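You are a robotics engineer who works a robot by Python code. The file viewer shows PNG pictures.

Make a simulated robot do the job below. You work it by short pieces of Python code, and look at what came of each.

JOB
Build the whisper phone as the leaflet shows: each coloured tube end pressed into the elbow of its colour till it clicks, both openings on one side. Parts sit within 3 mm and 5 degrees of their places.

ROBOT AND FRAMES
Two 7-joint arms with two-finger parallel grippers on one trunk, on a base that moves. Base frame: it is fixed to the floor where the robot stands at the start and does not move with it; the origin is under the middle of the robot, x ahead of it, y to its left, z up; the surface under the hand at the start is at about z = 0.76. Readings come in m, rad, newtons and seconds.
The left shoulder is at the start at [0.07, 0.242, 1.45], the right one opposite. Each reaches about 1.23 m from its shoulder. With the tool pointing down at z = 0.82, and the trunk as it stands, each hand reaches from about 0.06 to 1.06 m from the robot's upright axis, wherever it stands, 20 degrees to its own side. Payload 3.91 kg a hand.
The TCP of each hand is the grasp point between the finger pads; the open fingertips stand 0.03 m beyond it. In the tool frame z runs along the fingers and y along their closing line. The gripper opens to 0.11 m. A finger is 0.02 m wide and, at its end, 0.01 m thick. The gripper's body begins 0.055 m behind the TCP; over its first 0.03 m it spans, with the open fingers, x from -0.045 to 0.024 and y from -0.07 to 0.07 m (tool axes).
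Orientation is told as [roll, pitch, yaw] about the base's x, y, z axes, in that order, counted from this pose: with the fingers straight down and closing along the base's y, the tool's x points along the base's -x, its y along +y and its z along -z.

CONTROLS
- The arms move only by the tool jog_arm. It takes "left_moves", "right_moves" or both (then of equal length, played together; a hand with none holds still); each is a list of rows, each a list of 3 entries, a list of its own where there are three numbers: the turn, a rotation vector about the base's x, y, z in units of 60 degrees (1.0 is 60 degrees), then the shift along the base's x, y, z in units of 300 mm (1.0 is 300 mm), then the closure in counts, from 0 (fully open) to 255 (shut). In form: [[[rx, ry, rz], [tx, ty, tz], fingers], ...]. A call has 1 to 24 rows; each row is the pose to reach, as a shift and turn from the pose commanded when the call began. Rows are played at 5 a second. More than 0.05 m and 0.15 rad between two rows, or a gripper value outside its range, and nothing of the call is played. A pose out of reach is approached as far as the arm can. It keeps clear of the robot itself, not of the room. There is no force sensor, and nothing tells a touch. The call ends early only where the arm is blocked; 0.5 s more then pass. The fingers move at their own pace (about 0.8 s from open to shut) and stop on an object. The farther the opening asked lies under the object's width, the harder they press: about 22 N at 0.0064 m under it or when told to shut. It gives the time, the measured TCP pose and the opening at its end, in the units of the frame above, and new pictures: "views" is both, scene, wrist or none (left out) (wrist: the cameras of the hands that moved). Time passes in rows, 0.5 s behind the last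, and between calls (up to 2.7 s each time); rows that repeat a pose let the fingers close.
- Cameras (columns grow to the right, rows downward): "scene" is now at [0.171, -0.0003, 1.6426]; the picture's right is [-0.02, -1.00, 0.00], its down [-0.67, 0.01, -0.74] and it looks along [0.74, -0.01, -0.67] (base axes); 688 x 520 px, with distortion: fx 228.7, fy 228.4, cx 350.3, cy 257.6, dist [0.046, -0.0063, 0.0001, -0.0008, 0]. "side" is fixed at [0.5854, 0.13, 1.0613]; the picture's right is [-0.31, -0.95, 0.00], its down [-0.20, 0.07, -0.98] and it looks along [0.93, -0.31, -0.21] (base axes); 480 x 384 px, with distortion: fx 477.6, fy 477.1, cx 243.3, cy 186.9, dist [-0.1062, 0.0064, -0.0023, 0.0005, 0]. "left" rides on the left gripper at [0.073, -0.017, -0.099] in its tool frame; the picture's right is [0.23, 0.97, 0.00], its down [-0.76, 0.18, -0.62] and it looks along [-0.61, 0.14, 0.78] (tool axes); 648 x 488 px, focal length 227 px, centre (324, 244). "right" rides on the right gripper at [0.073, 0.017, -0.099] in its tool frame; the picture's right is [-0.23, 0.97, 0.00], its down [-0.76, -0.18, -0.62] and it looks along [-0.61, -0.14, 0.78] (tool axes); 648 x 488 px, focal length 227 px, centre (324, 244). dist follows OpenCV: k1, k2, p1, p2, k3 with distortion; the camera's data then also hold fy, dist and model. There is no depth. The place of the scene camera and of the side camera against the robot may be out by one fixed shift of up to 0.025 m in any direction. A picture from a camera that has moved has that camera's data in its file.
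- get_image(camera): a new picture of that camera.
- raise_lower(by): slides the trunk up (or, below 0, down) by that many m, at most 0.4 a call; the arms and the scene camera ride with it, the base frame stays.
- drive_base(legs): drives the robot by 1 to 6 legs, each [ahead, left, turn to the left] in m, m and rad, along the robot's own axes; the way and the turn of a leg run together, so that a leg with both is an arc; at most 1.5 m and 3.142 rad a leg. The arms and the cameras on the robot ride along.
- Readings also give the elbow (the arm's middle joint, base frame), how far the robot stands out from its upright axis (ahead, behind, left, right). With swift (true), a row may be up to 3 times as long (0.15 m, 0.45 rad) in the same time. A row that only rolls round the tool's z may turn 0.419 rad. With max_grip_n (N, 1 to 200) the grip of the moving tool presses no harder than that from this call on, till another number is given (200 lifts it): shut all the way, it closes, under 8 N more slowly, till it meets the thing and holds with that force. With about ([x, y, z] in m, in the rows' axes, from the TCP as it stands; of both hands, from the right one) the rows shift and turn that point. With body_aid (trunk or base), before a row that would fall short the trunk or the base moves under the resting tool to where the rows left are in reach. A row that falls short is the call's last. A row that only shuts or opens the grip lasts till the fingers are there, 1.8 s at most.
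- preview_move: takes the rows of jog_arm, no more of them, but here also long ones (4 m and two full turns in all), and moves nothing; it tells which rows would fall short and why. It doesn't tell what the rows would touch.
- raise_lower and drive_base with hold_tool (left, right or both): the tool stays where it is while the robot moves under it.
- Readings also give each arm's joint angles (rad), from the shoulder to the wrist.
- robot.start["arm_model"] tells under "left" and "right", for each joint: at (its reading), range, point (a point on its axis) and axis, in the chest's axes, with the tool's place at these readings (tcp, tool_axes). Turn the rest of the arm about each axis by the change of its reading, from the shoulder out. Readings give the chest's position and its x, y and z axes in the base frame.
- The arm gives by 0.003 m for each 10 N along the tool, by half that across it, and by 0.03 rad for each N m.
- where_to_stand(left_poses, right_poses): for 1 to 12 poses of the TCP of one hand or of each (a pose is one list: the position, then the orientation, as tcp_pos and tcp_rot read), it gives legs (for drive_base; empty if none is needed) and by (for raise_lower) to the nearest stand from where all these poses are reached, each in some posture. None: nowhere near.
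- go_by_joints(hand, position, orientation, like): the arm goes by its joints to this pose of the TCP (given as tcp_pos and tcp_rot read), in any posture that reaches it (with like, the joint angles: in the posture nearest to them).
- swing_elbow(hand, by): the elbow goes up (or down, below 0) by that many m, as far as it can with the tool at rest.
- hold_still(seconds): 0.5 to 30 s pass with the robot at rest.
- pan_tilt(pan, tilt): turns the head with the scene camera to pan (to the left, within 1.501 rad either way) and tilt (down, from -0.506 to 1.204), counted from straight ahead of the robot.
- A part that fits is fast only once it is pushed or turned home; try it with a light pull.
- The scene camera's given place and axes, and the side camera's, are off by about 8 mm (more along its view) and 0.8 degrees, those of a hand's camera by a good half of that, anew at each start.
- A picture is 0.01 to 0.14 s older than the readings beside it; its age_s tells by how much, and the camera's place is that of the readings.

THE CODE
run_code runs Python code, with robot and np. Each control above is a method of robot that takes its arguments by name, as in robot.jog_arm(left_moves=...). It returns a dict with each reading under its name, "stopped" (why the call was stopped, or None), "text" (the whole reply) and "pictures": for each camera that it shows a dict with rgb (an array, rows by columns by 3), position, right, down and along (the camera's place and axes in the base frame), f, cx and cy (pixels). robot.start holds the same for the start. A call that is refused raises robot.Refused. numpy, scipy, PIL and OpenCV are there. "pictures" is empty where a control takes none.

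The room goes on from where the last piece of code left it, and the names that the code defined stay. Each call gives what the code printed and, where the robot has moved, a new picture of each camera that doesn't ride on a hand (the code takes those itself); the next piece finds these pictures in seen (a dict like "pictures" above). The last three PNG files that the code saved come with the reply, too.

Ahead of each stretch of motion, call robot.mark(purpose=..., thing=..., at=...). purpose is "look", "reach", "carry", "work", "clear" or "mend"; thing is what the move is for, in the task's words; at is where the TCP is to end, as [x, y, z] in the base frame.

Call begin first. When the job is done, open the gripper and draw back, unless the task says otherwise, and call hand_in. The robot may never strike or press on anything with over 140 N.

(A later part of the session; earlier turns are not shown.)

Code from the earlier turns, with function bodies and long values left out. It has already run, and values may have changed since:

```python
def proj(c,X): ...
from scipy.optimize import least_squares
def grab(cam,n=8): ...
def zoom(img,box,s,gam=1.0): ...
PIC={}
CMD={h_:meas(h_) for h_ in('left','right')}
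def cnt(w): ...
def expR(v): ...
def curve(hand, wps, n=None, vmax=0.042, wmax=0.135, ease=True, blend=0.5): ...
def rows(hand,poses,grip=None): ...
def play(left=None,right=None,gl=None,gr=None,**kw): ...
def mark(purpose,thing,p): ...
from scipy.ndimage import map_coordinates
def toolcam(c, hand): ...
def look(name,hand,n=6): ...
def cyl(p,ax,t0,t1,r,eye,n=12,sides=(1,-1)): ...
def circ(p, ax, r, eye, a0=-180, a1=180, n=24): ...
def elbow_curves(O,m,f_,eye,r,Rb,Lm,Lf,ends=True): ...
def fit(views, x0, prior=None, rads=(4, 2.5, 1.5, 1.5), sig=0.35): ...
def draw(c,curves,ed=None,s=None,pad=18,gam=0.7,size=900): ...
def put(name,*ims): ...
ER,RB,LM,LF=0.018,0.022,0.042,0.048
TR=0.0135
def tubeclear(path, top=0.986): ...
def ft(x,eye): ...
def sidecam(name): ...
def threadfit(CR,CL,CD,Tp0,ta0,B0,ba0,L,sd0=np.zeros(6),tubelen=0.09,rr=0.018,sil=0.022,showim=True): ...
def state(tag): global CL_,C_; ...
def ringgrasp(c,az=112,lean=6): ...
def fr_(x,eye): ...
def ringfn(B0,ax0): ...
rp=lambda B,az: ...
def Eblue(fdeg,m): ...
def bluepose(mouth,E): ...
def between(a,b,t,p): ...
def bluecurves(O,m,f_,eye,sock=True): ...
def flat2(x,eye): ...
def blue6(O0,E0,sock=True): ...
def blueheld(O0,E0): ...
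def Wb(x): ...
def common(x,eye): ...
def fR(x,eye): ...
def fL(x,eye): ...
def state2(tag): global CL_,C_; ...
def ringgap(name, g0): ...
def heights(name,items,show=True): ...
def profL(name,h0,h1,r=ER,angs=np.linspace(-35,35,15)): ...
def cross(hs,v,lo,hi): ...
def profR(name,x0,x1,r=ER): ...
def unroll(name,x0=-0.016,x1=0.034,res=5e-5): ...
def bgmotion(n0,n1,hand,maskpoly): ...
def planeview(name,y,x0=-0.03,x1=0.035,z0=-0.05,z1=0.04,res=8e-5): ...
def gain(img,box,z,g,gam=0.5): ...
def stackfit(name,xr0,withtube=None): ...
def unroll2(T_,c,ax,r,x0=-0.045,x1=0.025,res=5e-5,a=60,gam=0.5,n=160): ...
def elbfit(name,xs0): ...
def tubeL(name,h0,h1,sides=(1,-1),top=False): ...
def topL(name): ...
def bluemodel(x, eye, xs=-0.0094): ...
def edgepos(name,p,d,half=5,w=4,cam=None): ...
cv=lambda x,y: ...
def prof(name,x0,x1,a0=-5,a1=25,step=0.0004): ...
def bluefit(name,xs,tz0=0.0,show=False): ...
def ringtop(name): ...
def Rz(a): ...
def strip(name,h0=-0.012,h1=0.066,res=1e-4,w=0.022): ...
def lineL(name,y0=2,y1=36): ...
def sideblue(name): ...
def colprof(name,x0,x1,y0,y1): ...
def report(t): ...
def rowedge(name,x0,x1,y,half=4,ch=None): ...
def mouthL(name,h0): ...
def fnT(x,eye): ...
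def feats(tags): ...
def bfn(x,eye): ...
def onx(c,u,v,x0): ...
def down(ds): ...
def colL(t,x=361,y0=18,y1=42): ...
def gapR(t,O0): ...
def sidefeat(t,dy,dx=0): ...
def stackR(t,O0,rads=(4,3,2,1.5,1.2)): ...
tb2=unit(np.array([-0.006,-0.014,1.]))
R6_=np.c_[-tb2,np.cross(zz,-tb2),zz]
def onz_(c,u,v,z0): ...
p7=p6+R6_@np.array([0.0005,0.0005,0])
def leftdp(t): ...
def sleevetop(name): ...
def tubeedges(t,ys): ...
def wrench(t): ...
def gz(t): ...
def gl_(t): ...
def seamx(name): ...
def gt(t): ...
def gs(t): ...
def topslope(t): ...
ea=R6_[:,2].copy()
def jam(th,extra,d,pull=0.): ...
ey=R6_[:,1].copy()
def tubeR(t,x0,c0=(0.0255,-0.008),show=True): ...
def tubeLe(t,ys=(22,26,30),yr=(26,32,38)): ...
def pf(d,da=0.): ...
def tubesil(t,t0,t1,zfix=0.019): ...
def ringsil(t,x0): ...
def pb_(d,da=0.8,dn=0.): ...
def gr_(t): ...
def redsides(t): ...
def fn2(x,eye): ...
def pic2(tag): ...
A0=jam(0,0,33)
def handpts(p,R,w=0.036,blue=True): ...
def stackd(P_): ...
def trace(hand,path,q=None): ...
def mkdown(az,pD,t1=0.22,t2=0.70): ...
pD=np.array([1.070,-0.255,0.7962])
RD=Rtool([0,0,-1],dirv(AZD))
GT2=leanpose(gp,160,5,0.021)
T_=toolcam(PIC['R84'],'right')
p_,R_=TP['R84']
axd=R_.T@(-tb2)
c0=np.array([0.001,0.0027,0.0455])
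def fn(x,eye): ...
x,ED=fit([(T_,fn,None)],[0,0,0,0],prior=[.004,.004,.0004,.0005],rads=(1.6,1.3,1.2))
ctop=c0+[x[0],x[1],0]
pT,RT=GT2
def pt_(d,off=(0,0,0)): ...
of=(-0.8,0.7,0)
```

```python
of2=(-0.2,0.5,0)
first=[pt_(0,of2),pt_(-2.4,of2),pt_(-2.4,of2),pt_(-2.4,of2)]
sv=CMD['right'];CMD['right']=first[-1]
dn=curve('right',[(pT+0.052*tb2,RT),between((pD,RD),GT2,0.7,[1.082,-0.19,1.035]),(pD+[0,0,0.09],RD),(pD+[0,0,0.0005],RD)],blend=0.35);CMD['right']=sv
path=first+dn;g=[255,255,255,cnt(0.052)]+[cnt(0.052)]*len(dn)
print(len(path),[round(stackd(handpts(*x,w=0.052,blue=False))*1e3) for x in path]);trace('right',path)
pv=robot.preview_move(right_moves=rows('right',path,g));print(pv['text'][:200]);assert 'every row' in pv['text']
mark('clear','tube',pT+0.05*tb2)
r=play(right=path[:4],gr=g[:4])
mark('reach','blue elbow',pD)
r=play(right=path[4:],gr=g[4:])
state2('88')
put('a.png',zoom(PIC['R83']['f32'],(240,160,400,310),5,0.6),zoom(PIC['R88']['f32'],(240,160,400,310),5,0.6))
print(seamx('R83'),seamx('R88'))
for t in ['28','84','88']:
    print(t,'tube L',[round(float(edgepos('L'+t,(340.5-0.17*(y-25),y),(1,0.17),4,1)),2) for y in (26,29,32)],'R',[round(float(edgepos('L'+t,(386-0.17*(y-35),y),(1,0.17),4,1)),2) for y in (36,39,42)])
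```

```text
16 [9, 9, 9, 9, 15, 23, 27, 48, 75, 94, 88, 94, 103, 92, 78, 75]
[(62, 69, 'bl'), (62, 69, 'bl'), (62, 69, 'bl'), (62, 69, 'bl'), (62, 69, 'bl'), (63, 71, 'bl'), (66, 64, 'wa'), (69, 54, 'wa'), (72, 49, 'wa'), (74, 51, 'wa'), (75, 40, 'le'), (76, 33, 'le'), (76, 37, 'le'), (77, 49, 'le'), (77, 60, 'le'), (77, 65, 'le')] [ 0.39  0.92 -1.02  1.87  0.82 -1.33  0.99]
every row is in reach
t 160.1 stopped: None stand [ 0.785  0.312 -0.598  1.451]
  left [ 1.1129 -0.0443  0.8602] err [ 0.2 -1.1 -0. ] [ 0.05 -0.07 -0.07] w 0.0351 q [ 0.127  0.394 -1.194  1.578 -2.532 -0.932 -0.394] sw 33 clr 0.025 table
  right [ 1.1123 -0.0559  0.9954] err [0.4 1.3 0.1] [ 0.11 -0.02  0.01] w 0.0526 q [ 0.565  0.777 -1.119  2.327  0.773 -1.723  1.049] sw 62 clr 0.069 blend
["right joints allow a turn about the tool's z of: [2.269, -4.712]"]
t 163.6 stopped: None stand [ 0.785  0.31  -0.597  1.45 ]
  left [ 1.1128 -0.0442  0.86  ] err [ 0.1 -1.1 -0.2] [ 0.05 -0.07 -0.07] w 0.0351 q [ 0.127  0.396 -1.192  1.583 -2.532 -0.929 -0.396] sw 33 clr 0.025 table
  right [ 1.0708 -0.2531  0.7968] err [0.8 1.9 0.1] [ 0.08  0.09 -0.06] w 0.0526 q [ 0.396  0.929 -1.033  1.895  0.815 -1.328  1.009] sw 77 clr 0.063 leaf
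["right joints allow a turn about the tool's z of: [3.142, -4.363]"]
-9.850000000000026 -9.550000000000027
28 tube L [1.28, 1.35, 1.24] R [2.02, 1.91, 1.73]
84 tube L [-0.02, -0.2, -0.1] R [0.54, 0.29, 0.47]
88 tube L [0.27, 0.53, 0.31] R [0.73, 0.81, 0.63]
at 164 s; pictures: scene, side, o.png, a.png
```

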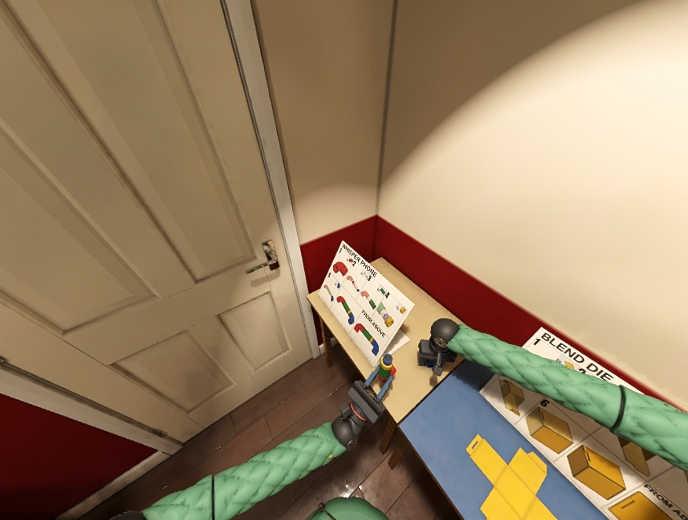

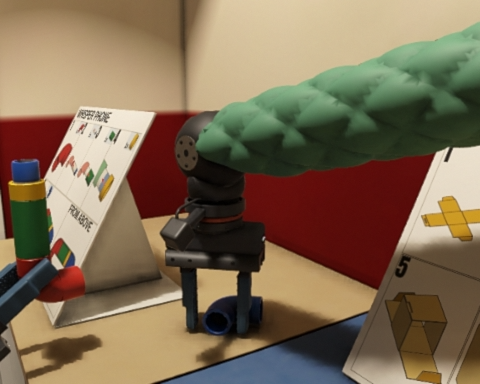

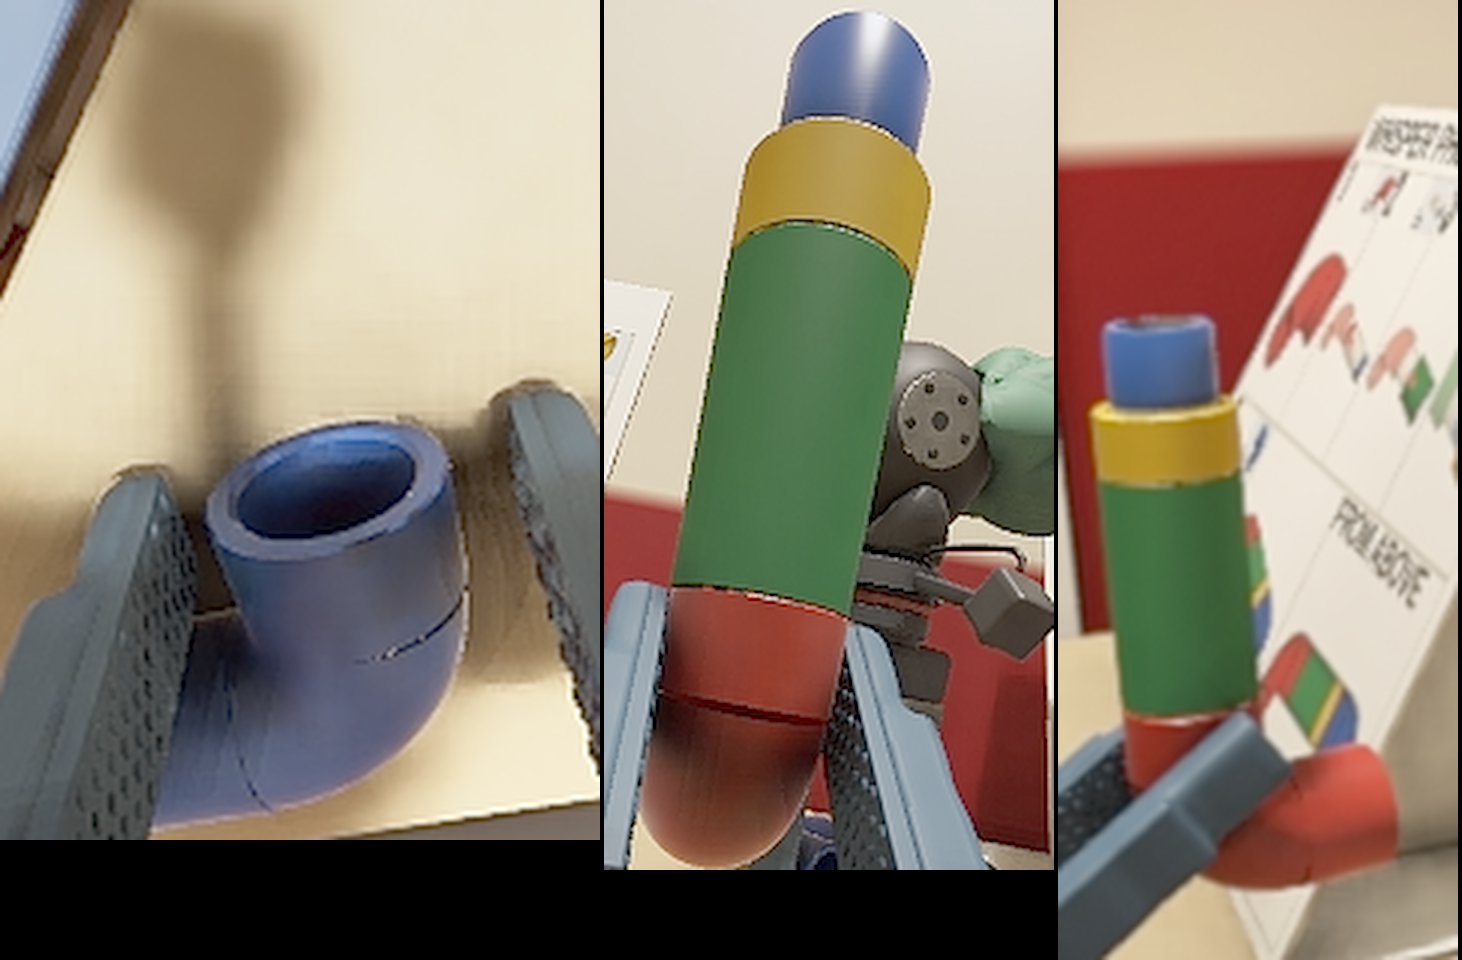

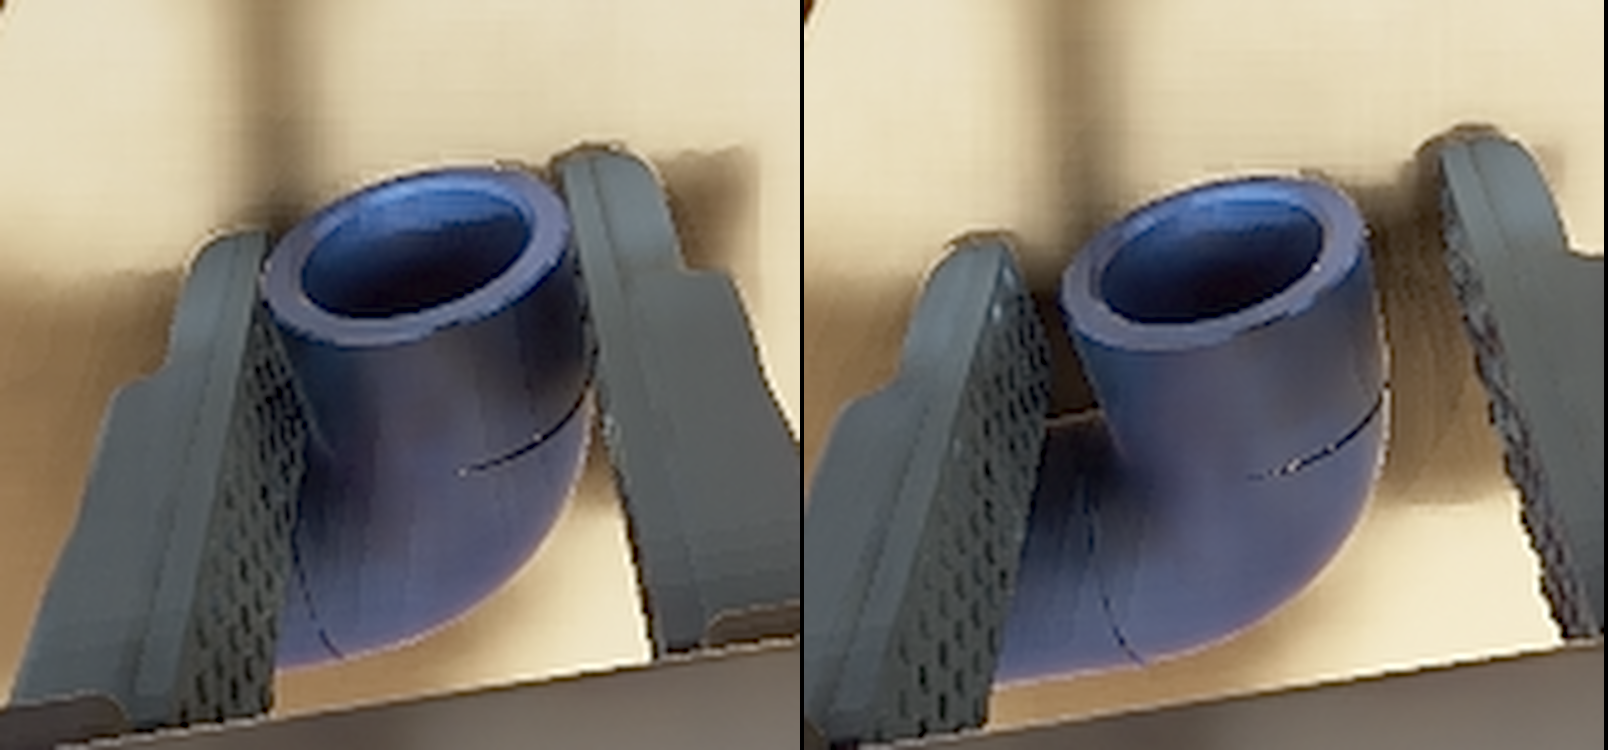

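```python
pG=pD+RD@np.array([-0.0007,-0.0007,0])
r=play(right=[(pG,RD)]*2,gr=255)
look('R89','right');print('seam',seamx('R89'))
A1=pb_(27,0.3,0.5)
wps=[(pG+[0,0,0.06],RD),between(A0,(pD,RD),0.70,[1.079,-0.245,0.95]),between(A0,(pD,RD),0.22,[1.088,-0.125,1.016]),pb_(36,0.3,-3),A1]
path=curve('right',wps,blend=0.35)
print(len(path),[round(stackd(handpts(*x))*1e3) for x in path]);trace('right',path)
print([np.round((x[0]-p7)*1e3).astype(int).tolist() for x in path[-6:]])
pv=robot.preview_move(right_moves=rows('right',path));print(pv['text'][:200])
put('a.png',zoom(PIC['R83']['f32'],(240,160,400,310),5,0.6),zoom(PIC['R89']['f32'],(240,160,400,310),5,0.6))
```

```text
t 164.3 stopped: None stand [ 0.785  0.31  -0.598  1.45 ]
  left [ 1.1127 -0.0441  0.8599] err [ 0.  -0.9 -0.3] [ 0.17 -0.05 -0.01] w 0.0351 q [ 0.127  0.396 -1.192  1.583 -2.532 -0.929 -0.396] sw 33 clr 0.025 table
  right [ 1.0708 -0.254   0.7959] err [ 0.7  2.  -0.3] [ 0.2   0.05 -0.06] w 0.0354 q [ 0.396  0.929 -1.033  1.894  0.817 -1.328  1.007] sw 77 clr 0.063 leaf
["right joints allow a turn about the tool's z of: [3.142, -4.363]"]
seam -11.150000000000018
16 [79, 93, 107, 104, 103, 101, 94, 86, 77, 58, 42, 29, 17, 14, 14, 11]
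[(77, 60, 'le'), (77, 49, 'le'), (79, 47, 'le'), (80, 54, 'le'), (82, 62, 'wa'), (83, 62, 'wa'), (84, 66, 'wa'), (84, 72, 'wa'), (84, 80, 'wa'), (83, 91, 'wa'), (81, 107, 'wa'), (78, 129, 'wa'), (72, 136, 'le'), (64, 136, 'le'), (55, 137, 'le'), (51, 129, 'ta')] [-0.38  0.7  -0.44  2.23 -0.77  0.08  1.19]
[[-11, -87, 29], [-9, -68, 37], [-7, -48, 40], [-3, -27, 38], [-1, -9, 35], [0, 0, 27]]
every row is in reach
at 164 s; pictures: scene, side, a.png
```

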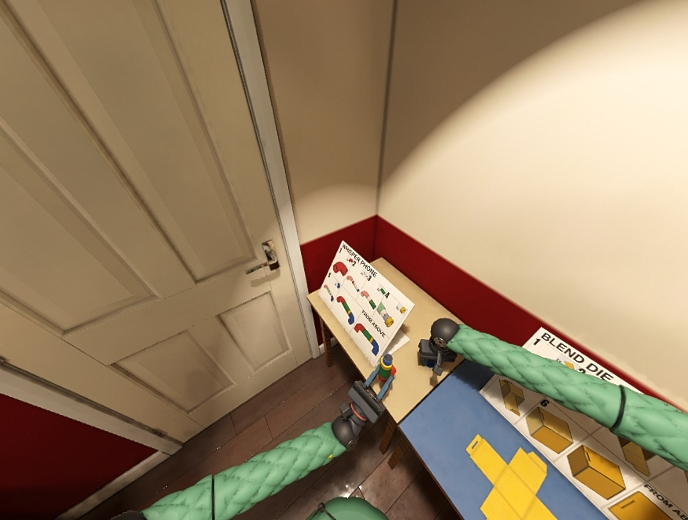

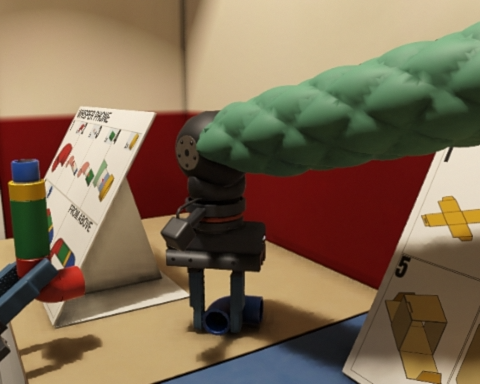

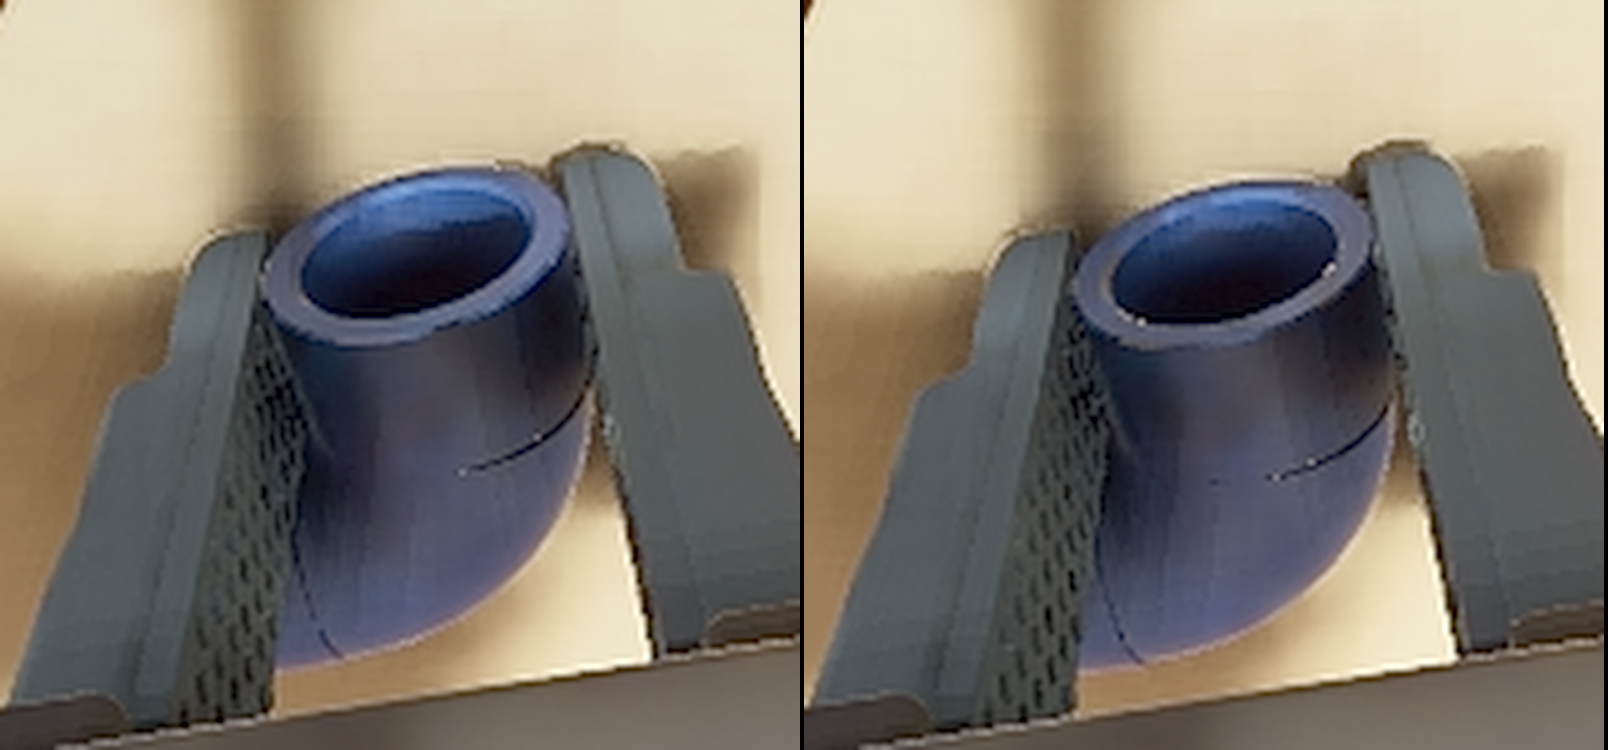

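```python
def heldfit(t,x0=(0,0,0,0,0,0),leg=False):
    T_=toolcam(PIC['R'+t],'right')
    def fn(x,eye):
        Q=expR(x[3:6]);m=Q@np.array([1.,0,0]);f=Q@np.array([0,-1.,0]);Mo=np.array([0.0100,0.0003,0.0187])+x[:3];O=Mo-LM*m
        S=elbow_curves(O,m,f,eye,ER,0.022,LM,LF,ends=False)
        L_=cyl(O,f,0.023,0.030,ER,eye,6)
        out=[S[0],max(L_,key=lambda c:proj(T_,c)[:,1].mean())]
        out+=circ(Mo,m,0.0142+x[6],eye,-180,180,28)+circ(Mo-0.0005*m,m,ER,eye,-60,60,12)+circ(Mo-0.0002*m,m,ER-0.0002,eye,125,235,10)+circ(O+0.0217*m,m,ER,eye,22,62,7)+circ(O+0.0222*f,f,ER,eye,-50,-5,6)
        return out
    x,ED=fit([(T_,fn,None)],list(x0)+[0],prior=[.003,.002,.003,.05,.05,.05,.0005],rads=(2.5,2,1.5,1.2))
    return x,draw(T_,fn(x,T_['position']),ED[0],s=5,pad=8,gam=0.5)
ims=[]
for t,x0 in [('83',[0]*6),('88',[-.0006,-.0007,0,0,0,0]),('89',[-.001,0,0,0,0.03,0]),('71',[0]*6)]:
    print(t,end=' ');x,im=heldfit(t,x0);ims.append(im)
put('a.png',*ims)
```

```text
83 fit n 88 rms px 0.3 x(mm) [-0.3  -0.16  0.06 26.72 25.8   6.63  0.18] sd [0.14 0.07 0.23 7.27 2.87 2.89 0.08]
88 fit n 87 rms px 0.33 x(mm) [-1.49 -1.52  0.61  7.83 15.96  0.3   0.14] sd [0.15 0.08 0.23 7.35 2.91 2.86 0.09]
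89 fit n 86 rms px 0.39 x(mm) [-0.66  0.13 -0.24 22.58 17.2  23.19  0.98] sd [0.19 0.08 0.28 7.19 3.56 3.18 0.11]
71 fit n 75 rms px 0.31 x(mm) [ 0.21  0.11 -0.51 52.48 19.18 13.62  0.4 ] sd [0.15 0.11 0.24 7.48 3.24 4.09 0.13]
at 164 s; pictures: a.png
```

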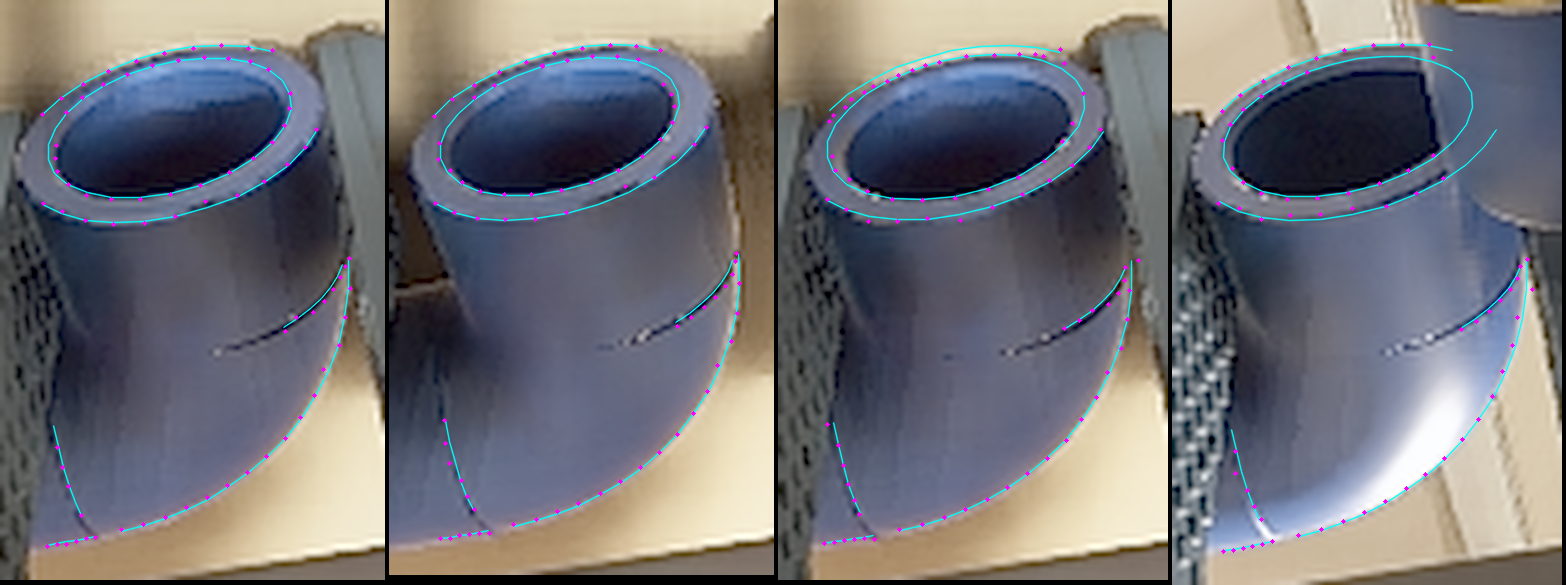

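```python
ims=[]
for x0 in ([-.0015,0.0003,-0.0005,0.02,-0.03,0.025],[-.0012,0.0003,-0.001,0.0,-0.05,0.03]):
    x,im=heldfit('89',x0);ims.append(im)
put('a.png',*ims)
put('b.png',*[zoom(PIC['D'+t]['f32'],(185,285,275,345),7,0.6) for t in ['83','88']],zoom(grab('side',6)['f32'],(185,285,275,345),7,0.6))
```

```text
fit n 89 rms px 0.4 x(mm) [-2.34 -0.09  1.11 16.56 13.05 28.91 -0.05] sd [0.15 0.09 0.24 7.37 3.33 3.37 0.11]
fit n 86 rms px 0.39 x(mm) [-2.04  0.1  -0.11  3.9  20.46 45.17 -0.75] sd [0.16 0.08 0.25 7.46 3.88 3.51 0.09]
at 164 s; pictures: a.png, b.png
```

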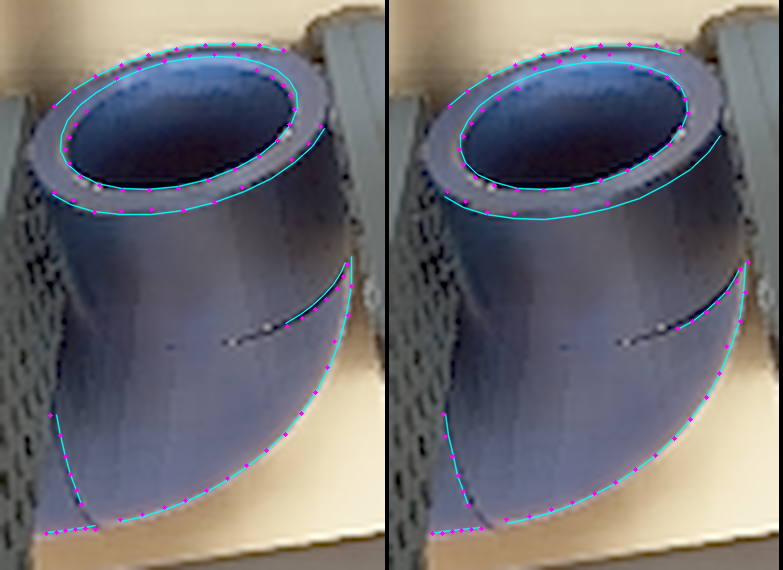

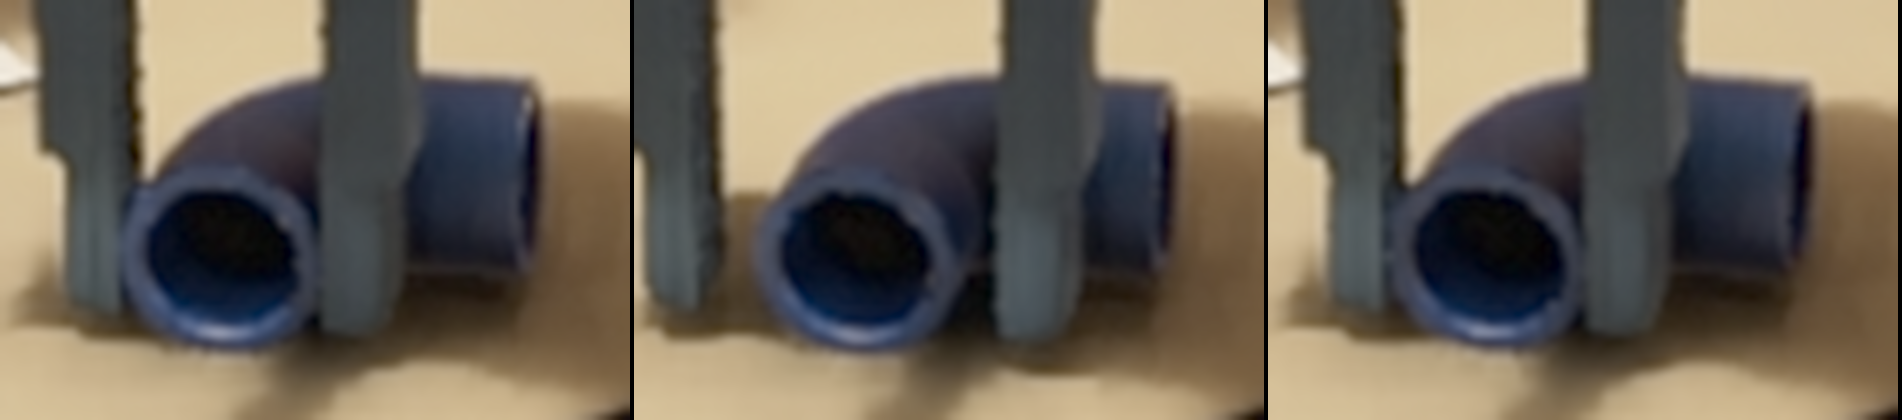

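```python
pG2=pG+RD@np.array([-0.0022,0.0,0])
mark('mend','blue elbow: grip it 2 mm nearer the bend',pG2)
r=play(right=[(pG,RD),(pG2,RD),(pG2,RD),(pG2,RD)],gr=[cnt(0.043),cnt(0.043),cnt(0.043),255],max_grip_n=12)
look('R90','right');print('seam',seamx('R90'));x90,im=heldfit('90')
put('a.png',zoom(PIC['R83']['f32'],(240,160,400,310),4,0.6),zoom(PIC['R90']['f32'],(240,160,400,310),4,0.6),im)
```

```text
t 166.5 stopped: None stand [ 0.785  0.31  -0.597  1.45 ]
  left [ 1.1127 -0.0442  0.86  ] err [ 0.  -1.  -0.2] [ 0.11 -0.06  0.1 ] w 0.0351 q [ 0.127  0.396 -1.192  1.583 -2.532 -0.929 -0.396] sw 33 clr 0.025 table
  right [ 1.0738 -0.2561  0.7966] err [2.1 1.3 0.4] [ 0.2   0.05 -0.06] w 0.0356 q [ 0.4    0.927 -1.031  1.888  0.819 -1.33   1.004] sw 77 clr 0.063 leaf
["right joints allow a turn about the tool's z of: [3.142, -4.538]"]
seam -9.150000000000029
fit n 88 rms px 0.27 x(mm) [ 0.26 -0.38  0.08 16.97 11.54 -9.82  0.21] sd [0.14 0.07 0.22 7.03 2.65 2.8  0.09]
at 167 s; pictures: scene, side, a.png
```

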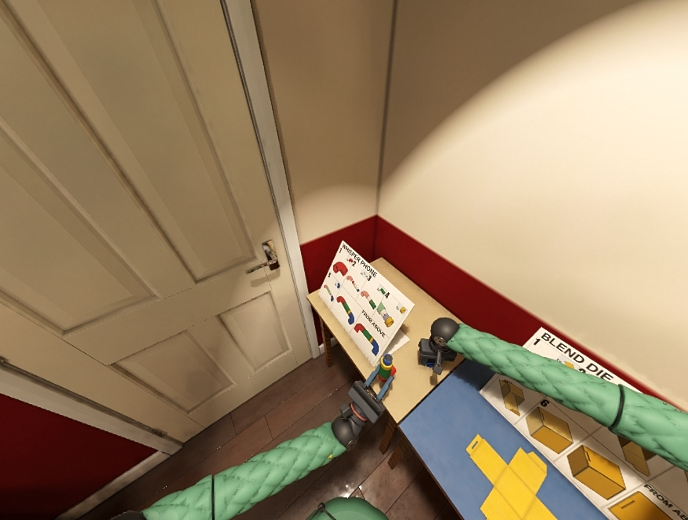

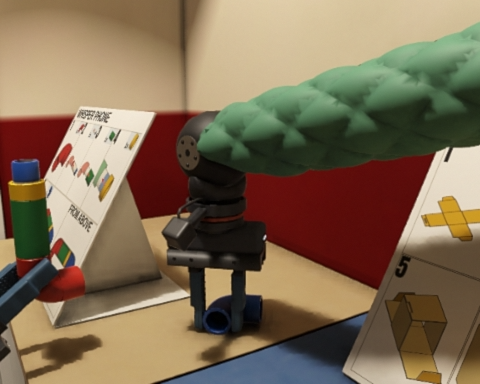

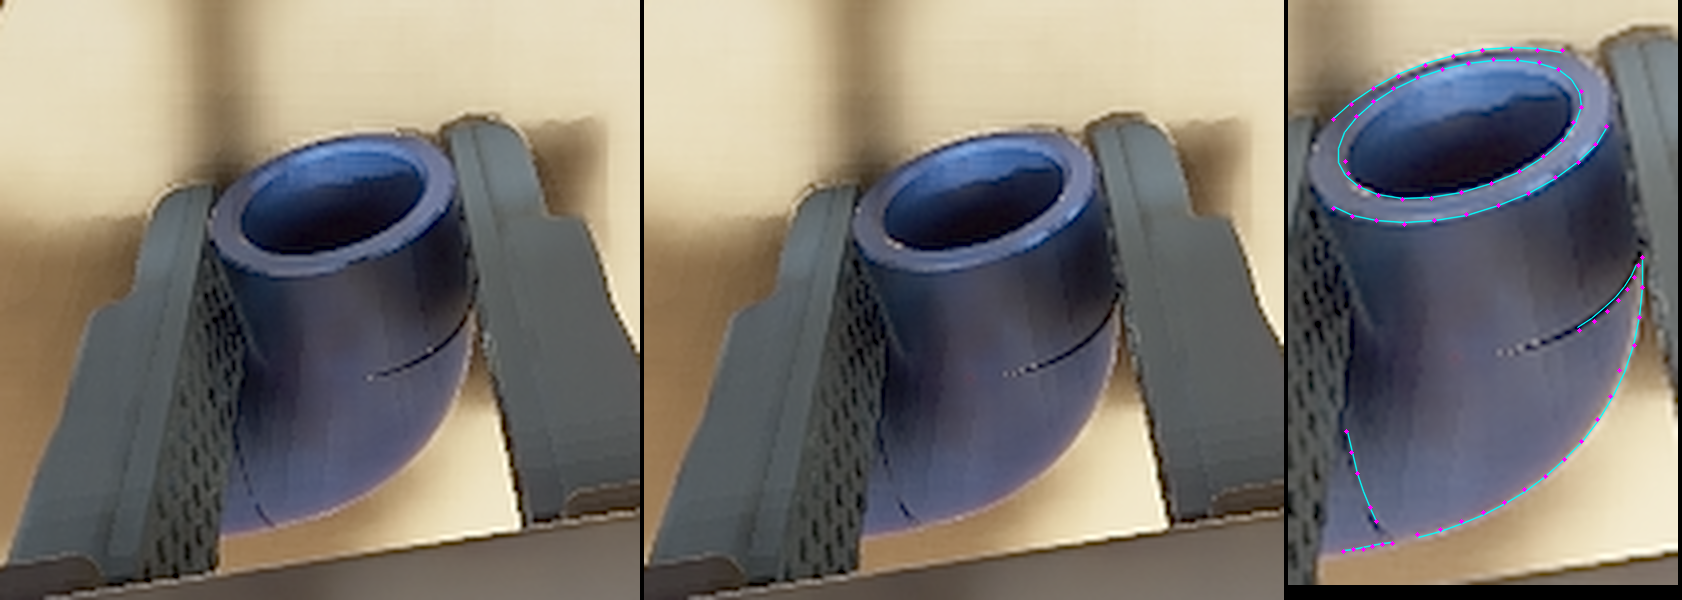

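```python
wps=[(pG2+[0,0,0.06],RD),between(A0,(pD,RD),0.70,[1.079,-0.245,0.95]),between(A0,(pD,RD),0.22,[1.088,-0.125,1.018]),pb_(38,0.3,-3),pb_(27.5,0.3,0.5)]
path=curve('right',wps,blend=0.35)
print(len(path),[round(stackd(handpts(*x))*1e3) for x in path]);trace('right',path)
pv=robot.preview_move(right_moves=rows('right',path));assert 'every row' in pv['text']
mark('carry','blue elbow onto the blue tube end',p7)
r=play(right=path,max_grip_n=200)
state2('91');print('seam',seamx('R91'));print(np.round(wrench('91'),2))
x91,im=heldfit('91');x73,im2=heldfit('73');c91,im3=tubeR('91',0.0175,(0.0,0.019))
tubesil('91',0.019,0.030);ringsil('91',0.038)
put('a.png',im,im2,im3)
```

```text
16 [80, 94, 108, 104, 103, 101, 94, 86, 77, 58, 43, 30, 19, 16, 16, 11]
[(77, 60, 'le'), (77, 49, 'le'), (79, 46, 'le'), (80, 53, 'le'), (82, 62, 'wa'), (83, 62, 'wa'), (84, 66, 'wa'), (84, 72, 'wa'), (84, 80, 'wa'), (83, 91, 'wa'), (81, 107, 'wa'), (78, 129, 'wa'), (72, 136, 'le'), (64, 137, 'le'), (55, 137, 'le'), (51, 129, 'ta')] [-0.37  0.7  -0.44  2.23 -0.77  0.07  1.19]
t 170.2 stopped: None stand [ 0.782  0.313 -0.598  1.45 ]
  left [ 1.1128 -0.0442  0.86  ] err [ 0.1 -1.1 -0.2] [ 0.11 -0.06  0.04] w 0.0351 q [ 0.129  0.394 -1.194  1.574 -2.531 -0.93  -0.393] sw 34 clr 0.024 table
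  right [ 1.0958 -0.0589  1.0026] err [-1.8  2.3  0.4] [0.14 0.13 0.15] w 0.0351 q [-0.382  0.71  -0.435  2.246 -0.728  0.072  1.141] sw 51 clr 0.133 table
["right joints allow a turn about the tool's z of: [3.84, -4.712]"]
seam -9.250000000000028
[[-0.49  0.8   0.77]
 [ 0.02  0.01  0.01]
 [ 0.1   0.06  0.01]]
fit n 77 rms px 0.33 x(mm) [  0.86  -0.31  -1.14 -23.72  -3.02  -4.66   0.29] sd [0.2  0.07 0.28 8.69 3.63 3.27 0.08]
fit n 74 rms px 0.33 x(mm) [ 1.09 -0.1  -1.97 36.25 24.85 15.17  0.11] sd [0.25 0.09 0.34 7.65 4.38 3.27 0.09]
fit n 37 rms px 0.25 x(mm) [-1.66 -3.52  2.72  1.81 -1.64] sd [0.26 0.09 0.43 4.63 4.92]
tube top in tool (mm) [15.84 -3.52 21.72]
fit n 2 rms px 0.0 x(mm) [ 0. -0.] sd [3. 3.]
fit n 22 rms px 0.33 x(mm) [  1.24   3.45 -27.63   6.46] sd [ 0.27  0.96  5.16 19.35]
at 170 s; pictures: scene, side, o.png, a.png
```

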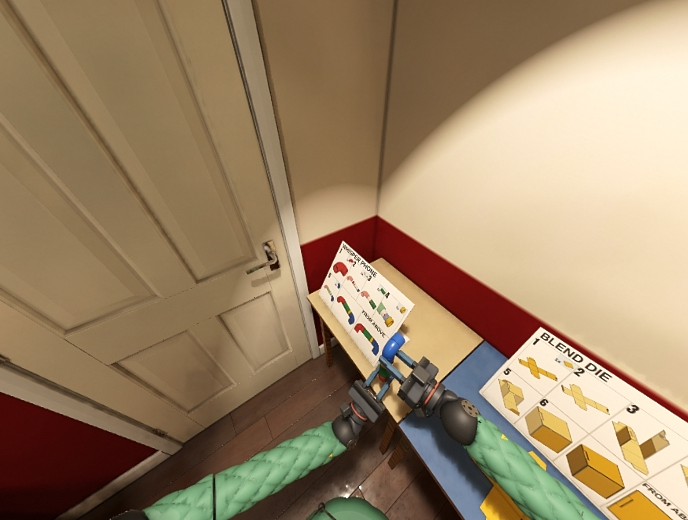

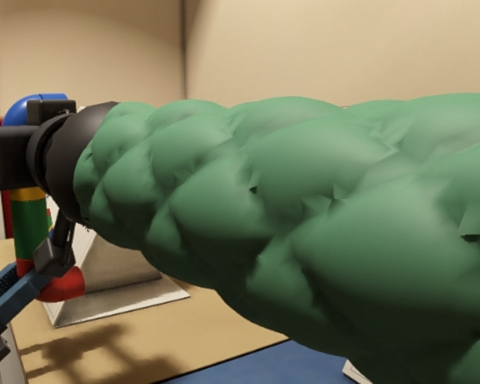

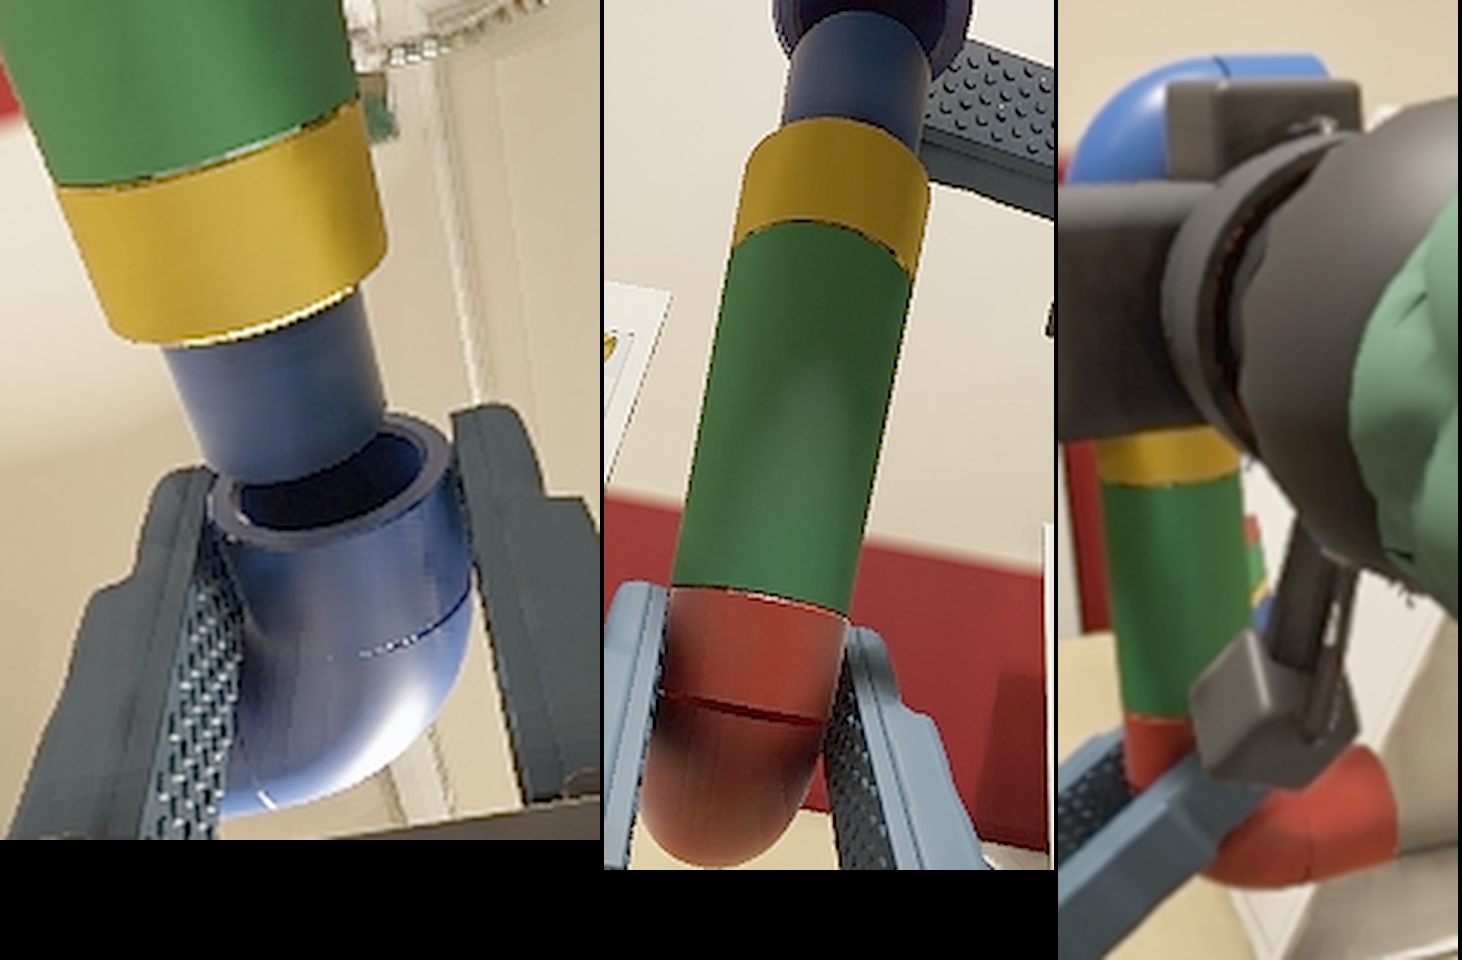

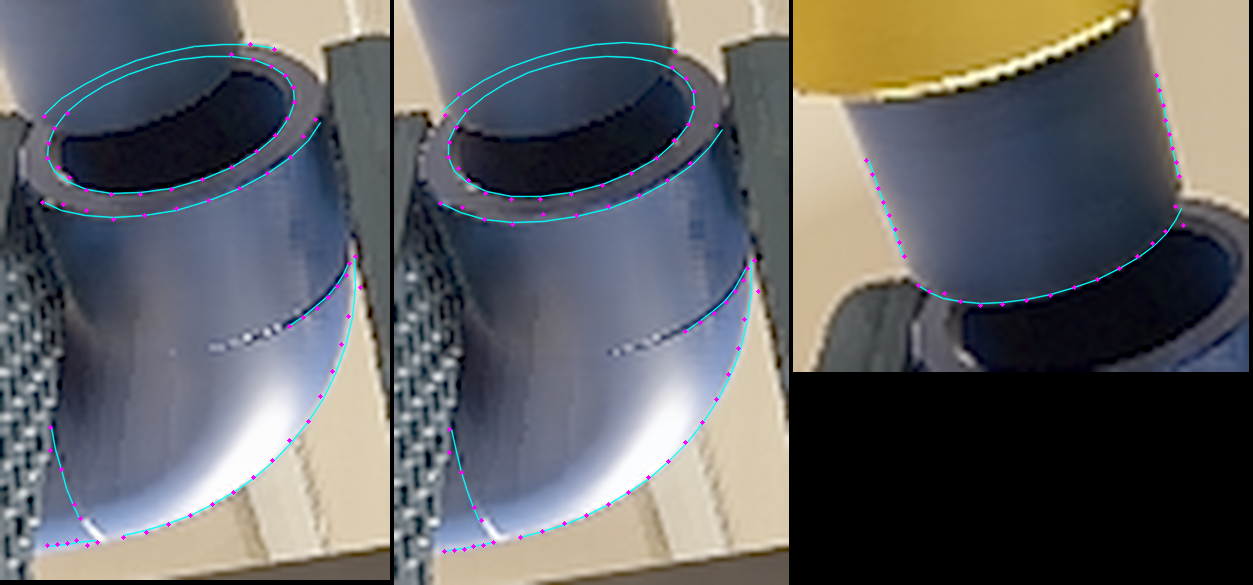

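```python
def bcurves(x,T_,far=False):
    eye=T_['position'];Q=expR(x[3:6]);m=Q@np.array([1.,0,0]);f=Q@np.array([0,-1.,0]);Mo=np.array([0.0100,0.0003,0.0187])+x[:3];O=Mo-LM*m
    S=elbow_curves(O,m,f,eye,ER,0.022,LM,LF,ends=False);L_=cyl(O,f,0.023,0.029,ER,eye,5)
    out=[S[0],max(L_,key=lambda c:proj(T_,c)[:,1].mean())]
    out+=circ(Mo,m,0.014,eye,-85,112,22)+circ(Mo-0.0005*m,m,ER,eye,-65,65,14)+circ(Mo-0.0002*m,m,ER-0.0002,eye,100,135,6)+circ(O+0.0217*m,m,ER,eye,22,62,7)+circ(O+0.0222*f,f,ER,eye,-50,-5,8)
    if far: out+=circ(Mo-0.0002*m,m,ER-0.0002,eye,140,235,10)
    return out
def diffpose(t0,t1,x0,far=False):
    A=toolcam(PIC['R'+t0],'right');B=toolcam(PIC['R'+t1],'right');x0=np.array(x0[:6]);U=[];Nn=[];Dd=[];ok=[]
    ts=np.arange(-2.5,2.51,0.25);sh=np.arange(-2.5,2.51,0.05)
    for c in bcurves(x0,A,far):
        u=proj(A,c);tg=np.gradient(u,axis=0);tg/=np.linalg.norm(tg,axis=1)[:,None];nr=np.c_[-tg[:,1],tg[:,0]]
        for p,n,t_ in zip(u,nr,tg):
            def pr(C,s):
                Pq=p+(ts[:,None,None]+s)*n+np.array([-1,0,1])[None,:,None]*t_
                v=np.stack([map_coordinates(C['f32'][...,k],[Pq[...,1],Pq[...,0]],order=1).mean(1) for k in range(3)]);v=v-v.mean(1,keepdims=True);return v/np.linalg.norm(v)
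            a=pr(A,0);cc=np.array([(a*pr(B,s)).sum() for s in sh]);j=cc.argmax()
            U.append(p);Nn.append(n);Dd.append(sh[j]);ok.append(cc[j]>0.85)
    U,Nn,Dd,ok=map(np.array,(U,Nn,Dd,ok))
    res=lambda d:np.r_[((((np.concatenate([proj(A,c) for c in bcurves(x0+d,A,far)])-U)*Nn).sum(1)-Dd)[ok])/0.15,d/np.array([.002,.001,.002,.03,.03,.03])]
    s=least_squares(res,np.zeros(6),loss='soft_l1',x_scale=1e-3);sd=np.sqrt(np.diag(np.linalg.inv(s.jac.T@s.jac)))
    print(t0,'->',t1,ok.sum(),'shift mm',np.round(s.x[:3]*1e3,2),'rot deg',np.round(np.degrees(s.x[3:]),2),'sd',np.round(sd[:3]*1e3,2),np.round(np.degrees(sd[3:]),2),'rms',round(np.sqrt(np.mean(s.fun[:-6]**2))*0.15,2));return s.x
xr=np.array([-0.0003,-0.0002,0,0.027,0.024,0.007])
d1=diffpose('73','91',xr);diffpose('83','90',xr,True);diffpose('73','71',xr);diffpose('73','77',xr);
```

```text
73 -> 91 76 shift mm [-0.04 -0.14  0.63] rot deg [-1.01 -1.33 -0.58] sd [0.1  0.03 0.13] [0.2  0.1  0.07] rms 0.37
83 -> 90 86 shift mm [ 0.67 -0.14 -0.08] rot deg [-0.76 -0.82 -0.93] sd [0.07 0.03 0.09] [0.19 0.07 0.08] rms 0.36
73 -> 71 63 shift mm [ 0.4   0.16 -0.48] rot deg [0.42 0.32 0.18] sd [0.28 0.06 0.34] [0.27 0.23 0.09] rms 0.44
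73 -> 77 65 shift mm [-0.01 -0.02 -0.15] rot deg [-0.03  0.06 -0.03] sd [0.12 0.04 0.16] [0.2  0.12 0.09] rms 0.51
at 170 s; pictures: none, as the robot has not moved
```

```python
R8_=R6_@expR(np.radians([0.45,1.1,0.7]));Mo0=np.array([0.0100,0.0002,0.0187]);Mo1=Mo0+[0.0003,-0.00014,0.0003]
p8=p7+R6_@Mo0-R8_@Mo1;print((p8-p7)*1e3)
def pc_(d,da=0.,dn=0.): return (p8+d*1e-3*tb2+da*1e-3*ea+dn*1e-3*ey,R8_)
r=play(right=[pc_(26,0.4,-0.8),pc_(23,0.3,-0.4)])
state2('92');print('seam',seamx('R92'))
c92,im3=tubeR('92',0.0125,(0.0,0.019));tubesil('92',0.016,0.027);ringsil('92',0.034)
put('a.png',im3,gt('92'),gt('73'))
```

```text
[-0.13071196  0.13034368  0.66337222]
t 170.8 stopped: None stand [ 0.782  0.313 -0.598  1.449]
  left [ 1.1128 -0.0442  0.8599] err [ 0.1 -1.  -0.3] [ 0.17 -0.05 -0.07] w 0.0351 q [ 0.129  0.394 -1.194  1.576 -2.532 -0.93  -0.393] sw 34 clr 0.024 table
  right [ 1.0968 -0.06    0.9998] err [-0.8  1.8  1.4] [ 0.32 -0.14 -0.05] w 0.0351 q [-0.375  0.721 -0.445  2.246 -0.719  0.049  1.15 ] sw 52 clr 0.132 table
["right joints allow a turn about the tool's z of: [3.84, -4.887]"]
seam -9.20000000000003
fit n 36 rms px 0.33 x(mm) [-4.46 -0.85  1.26  4.94  1.14] sd [0.36 0.11 0.54 4.8  4.94]
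tube top in tool (mm) [ 8.04 -0.85 20.26]
fit n 22 rms px 0.22 x(mm) [-1.1   2.11] sd [0.08 0.42]
fit n 60 rms px 0.19 x(mm) [ -0.72  -0.82 -15.88  -4.32] sd [0.1  0.46 1.86 8.26]
at 171 s; pictures: scene, side, o.png, a.png
```

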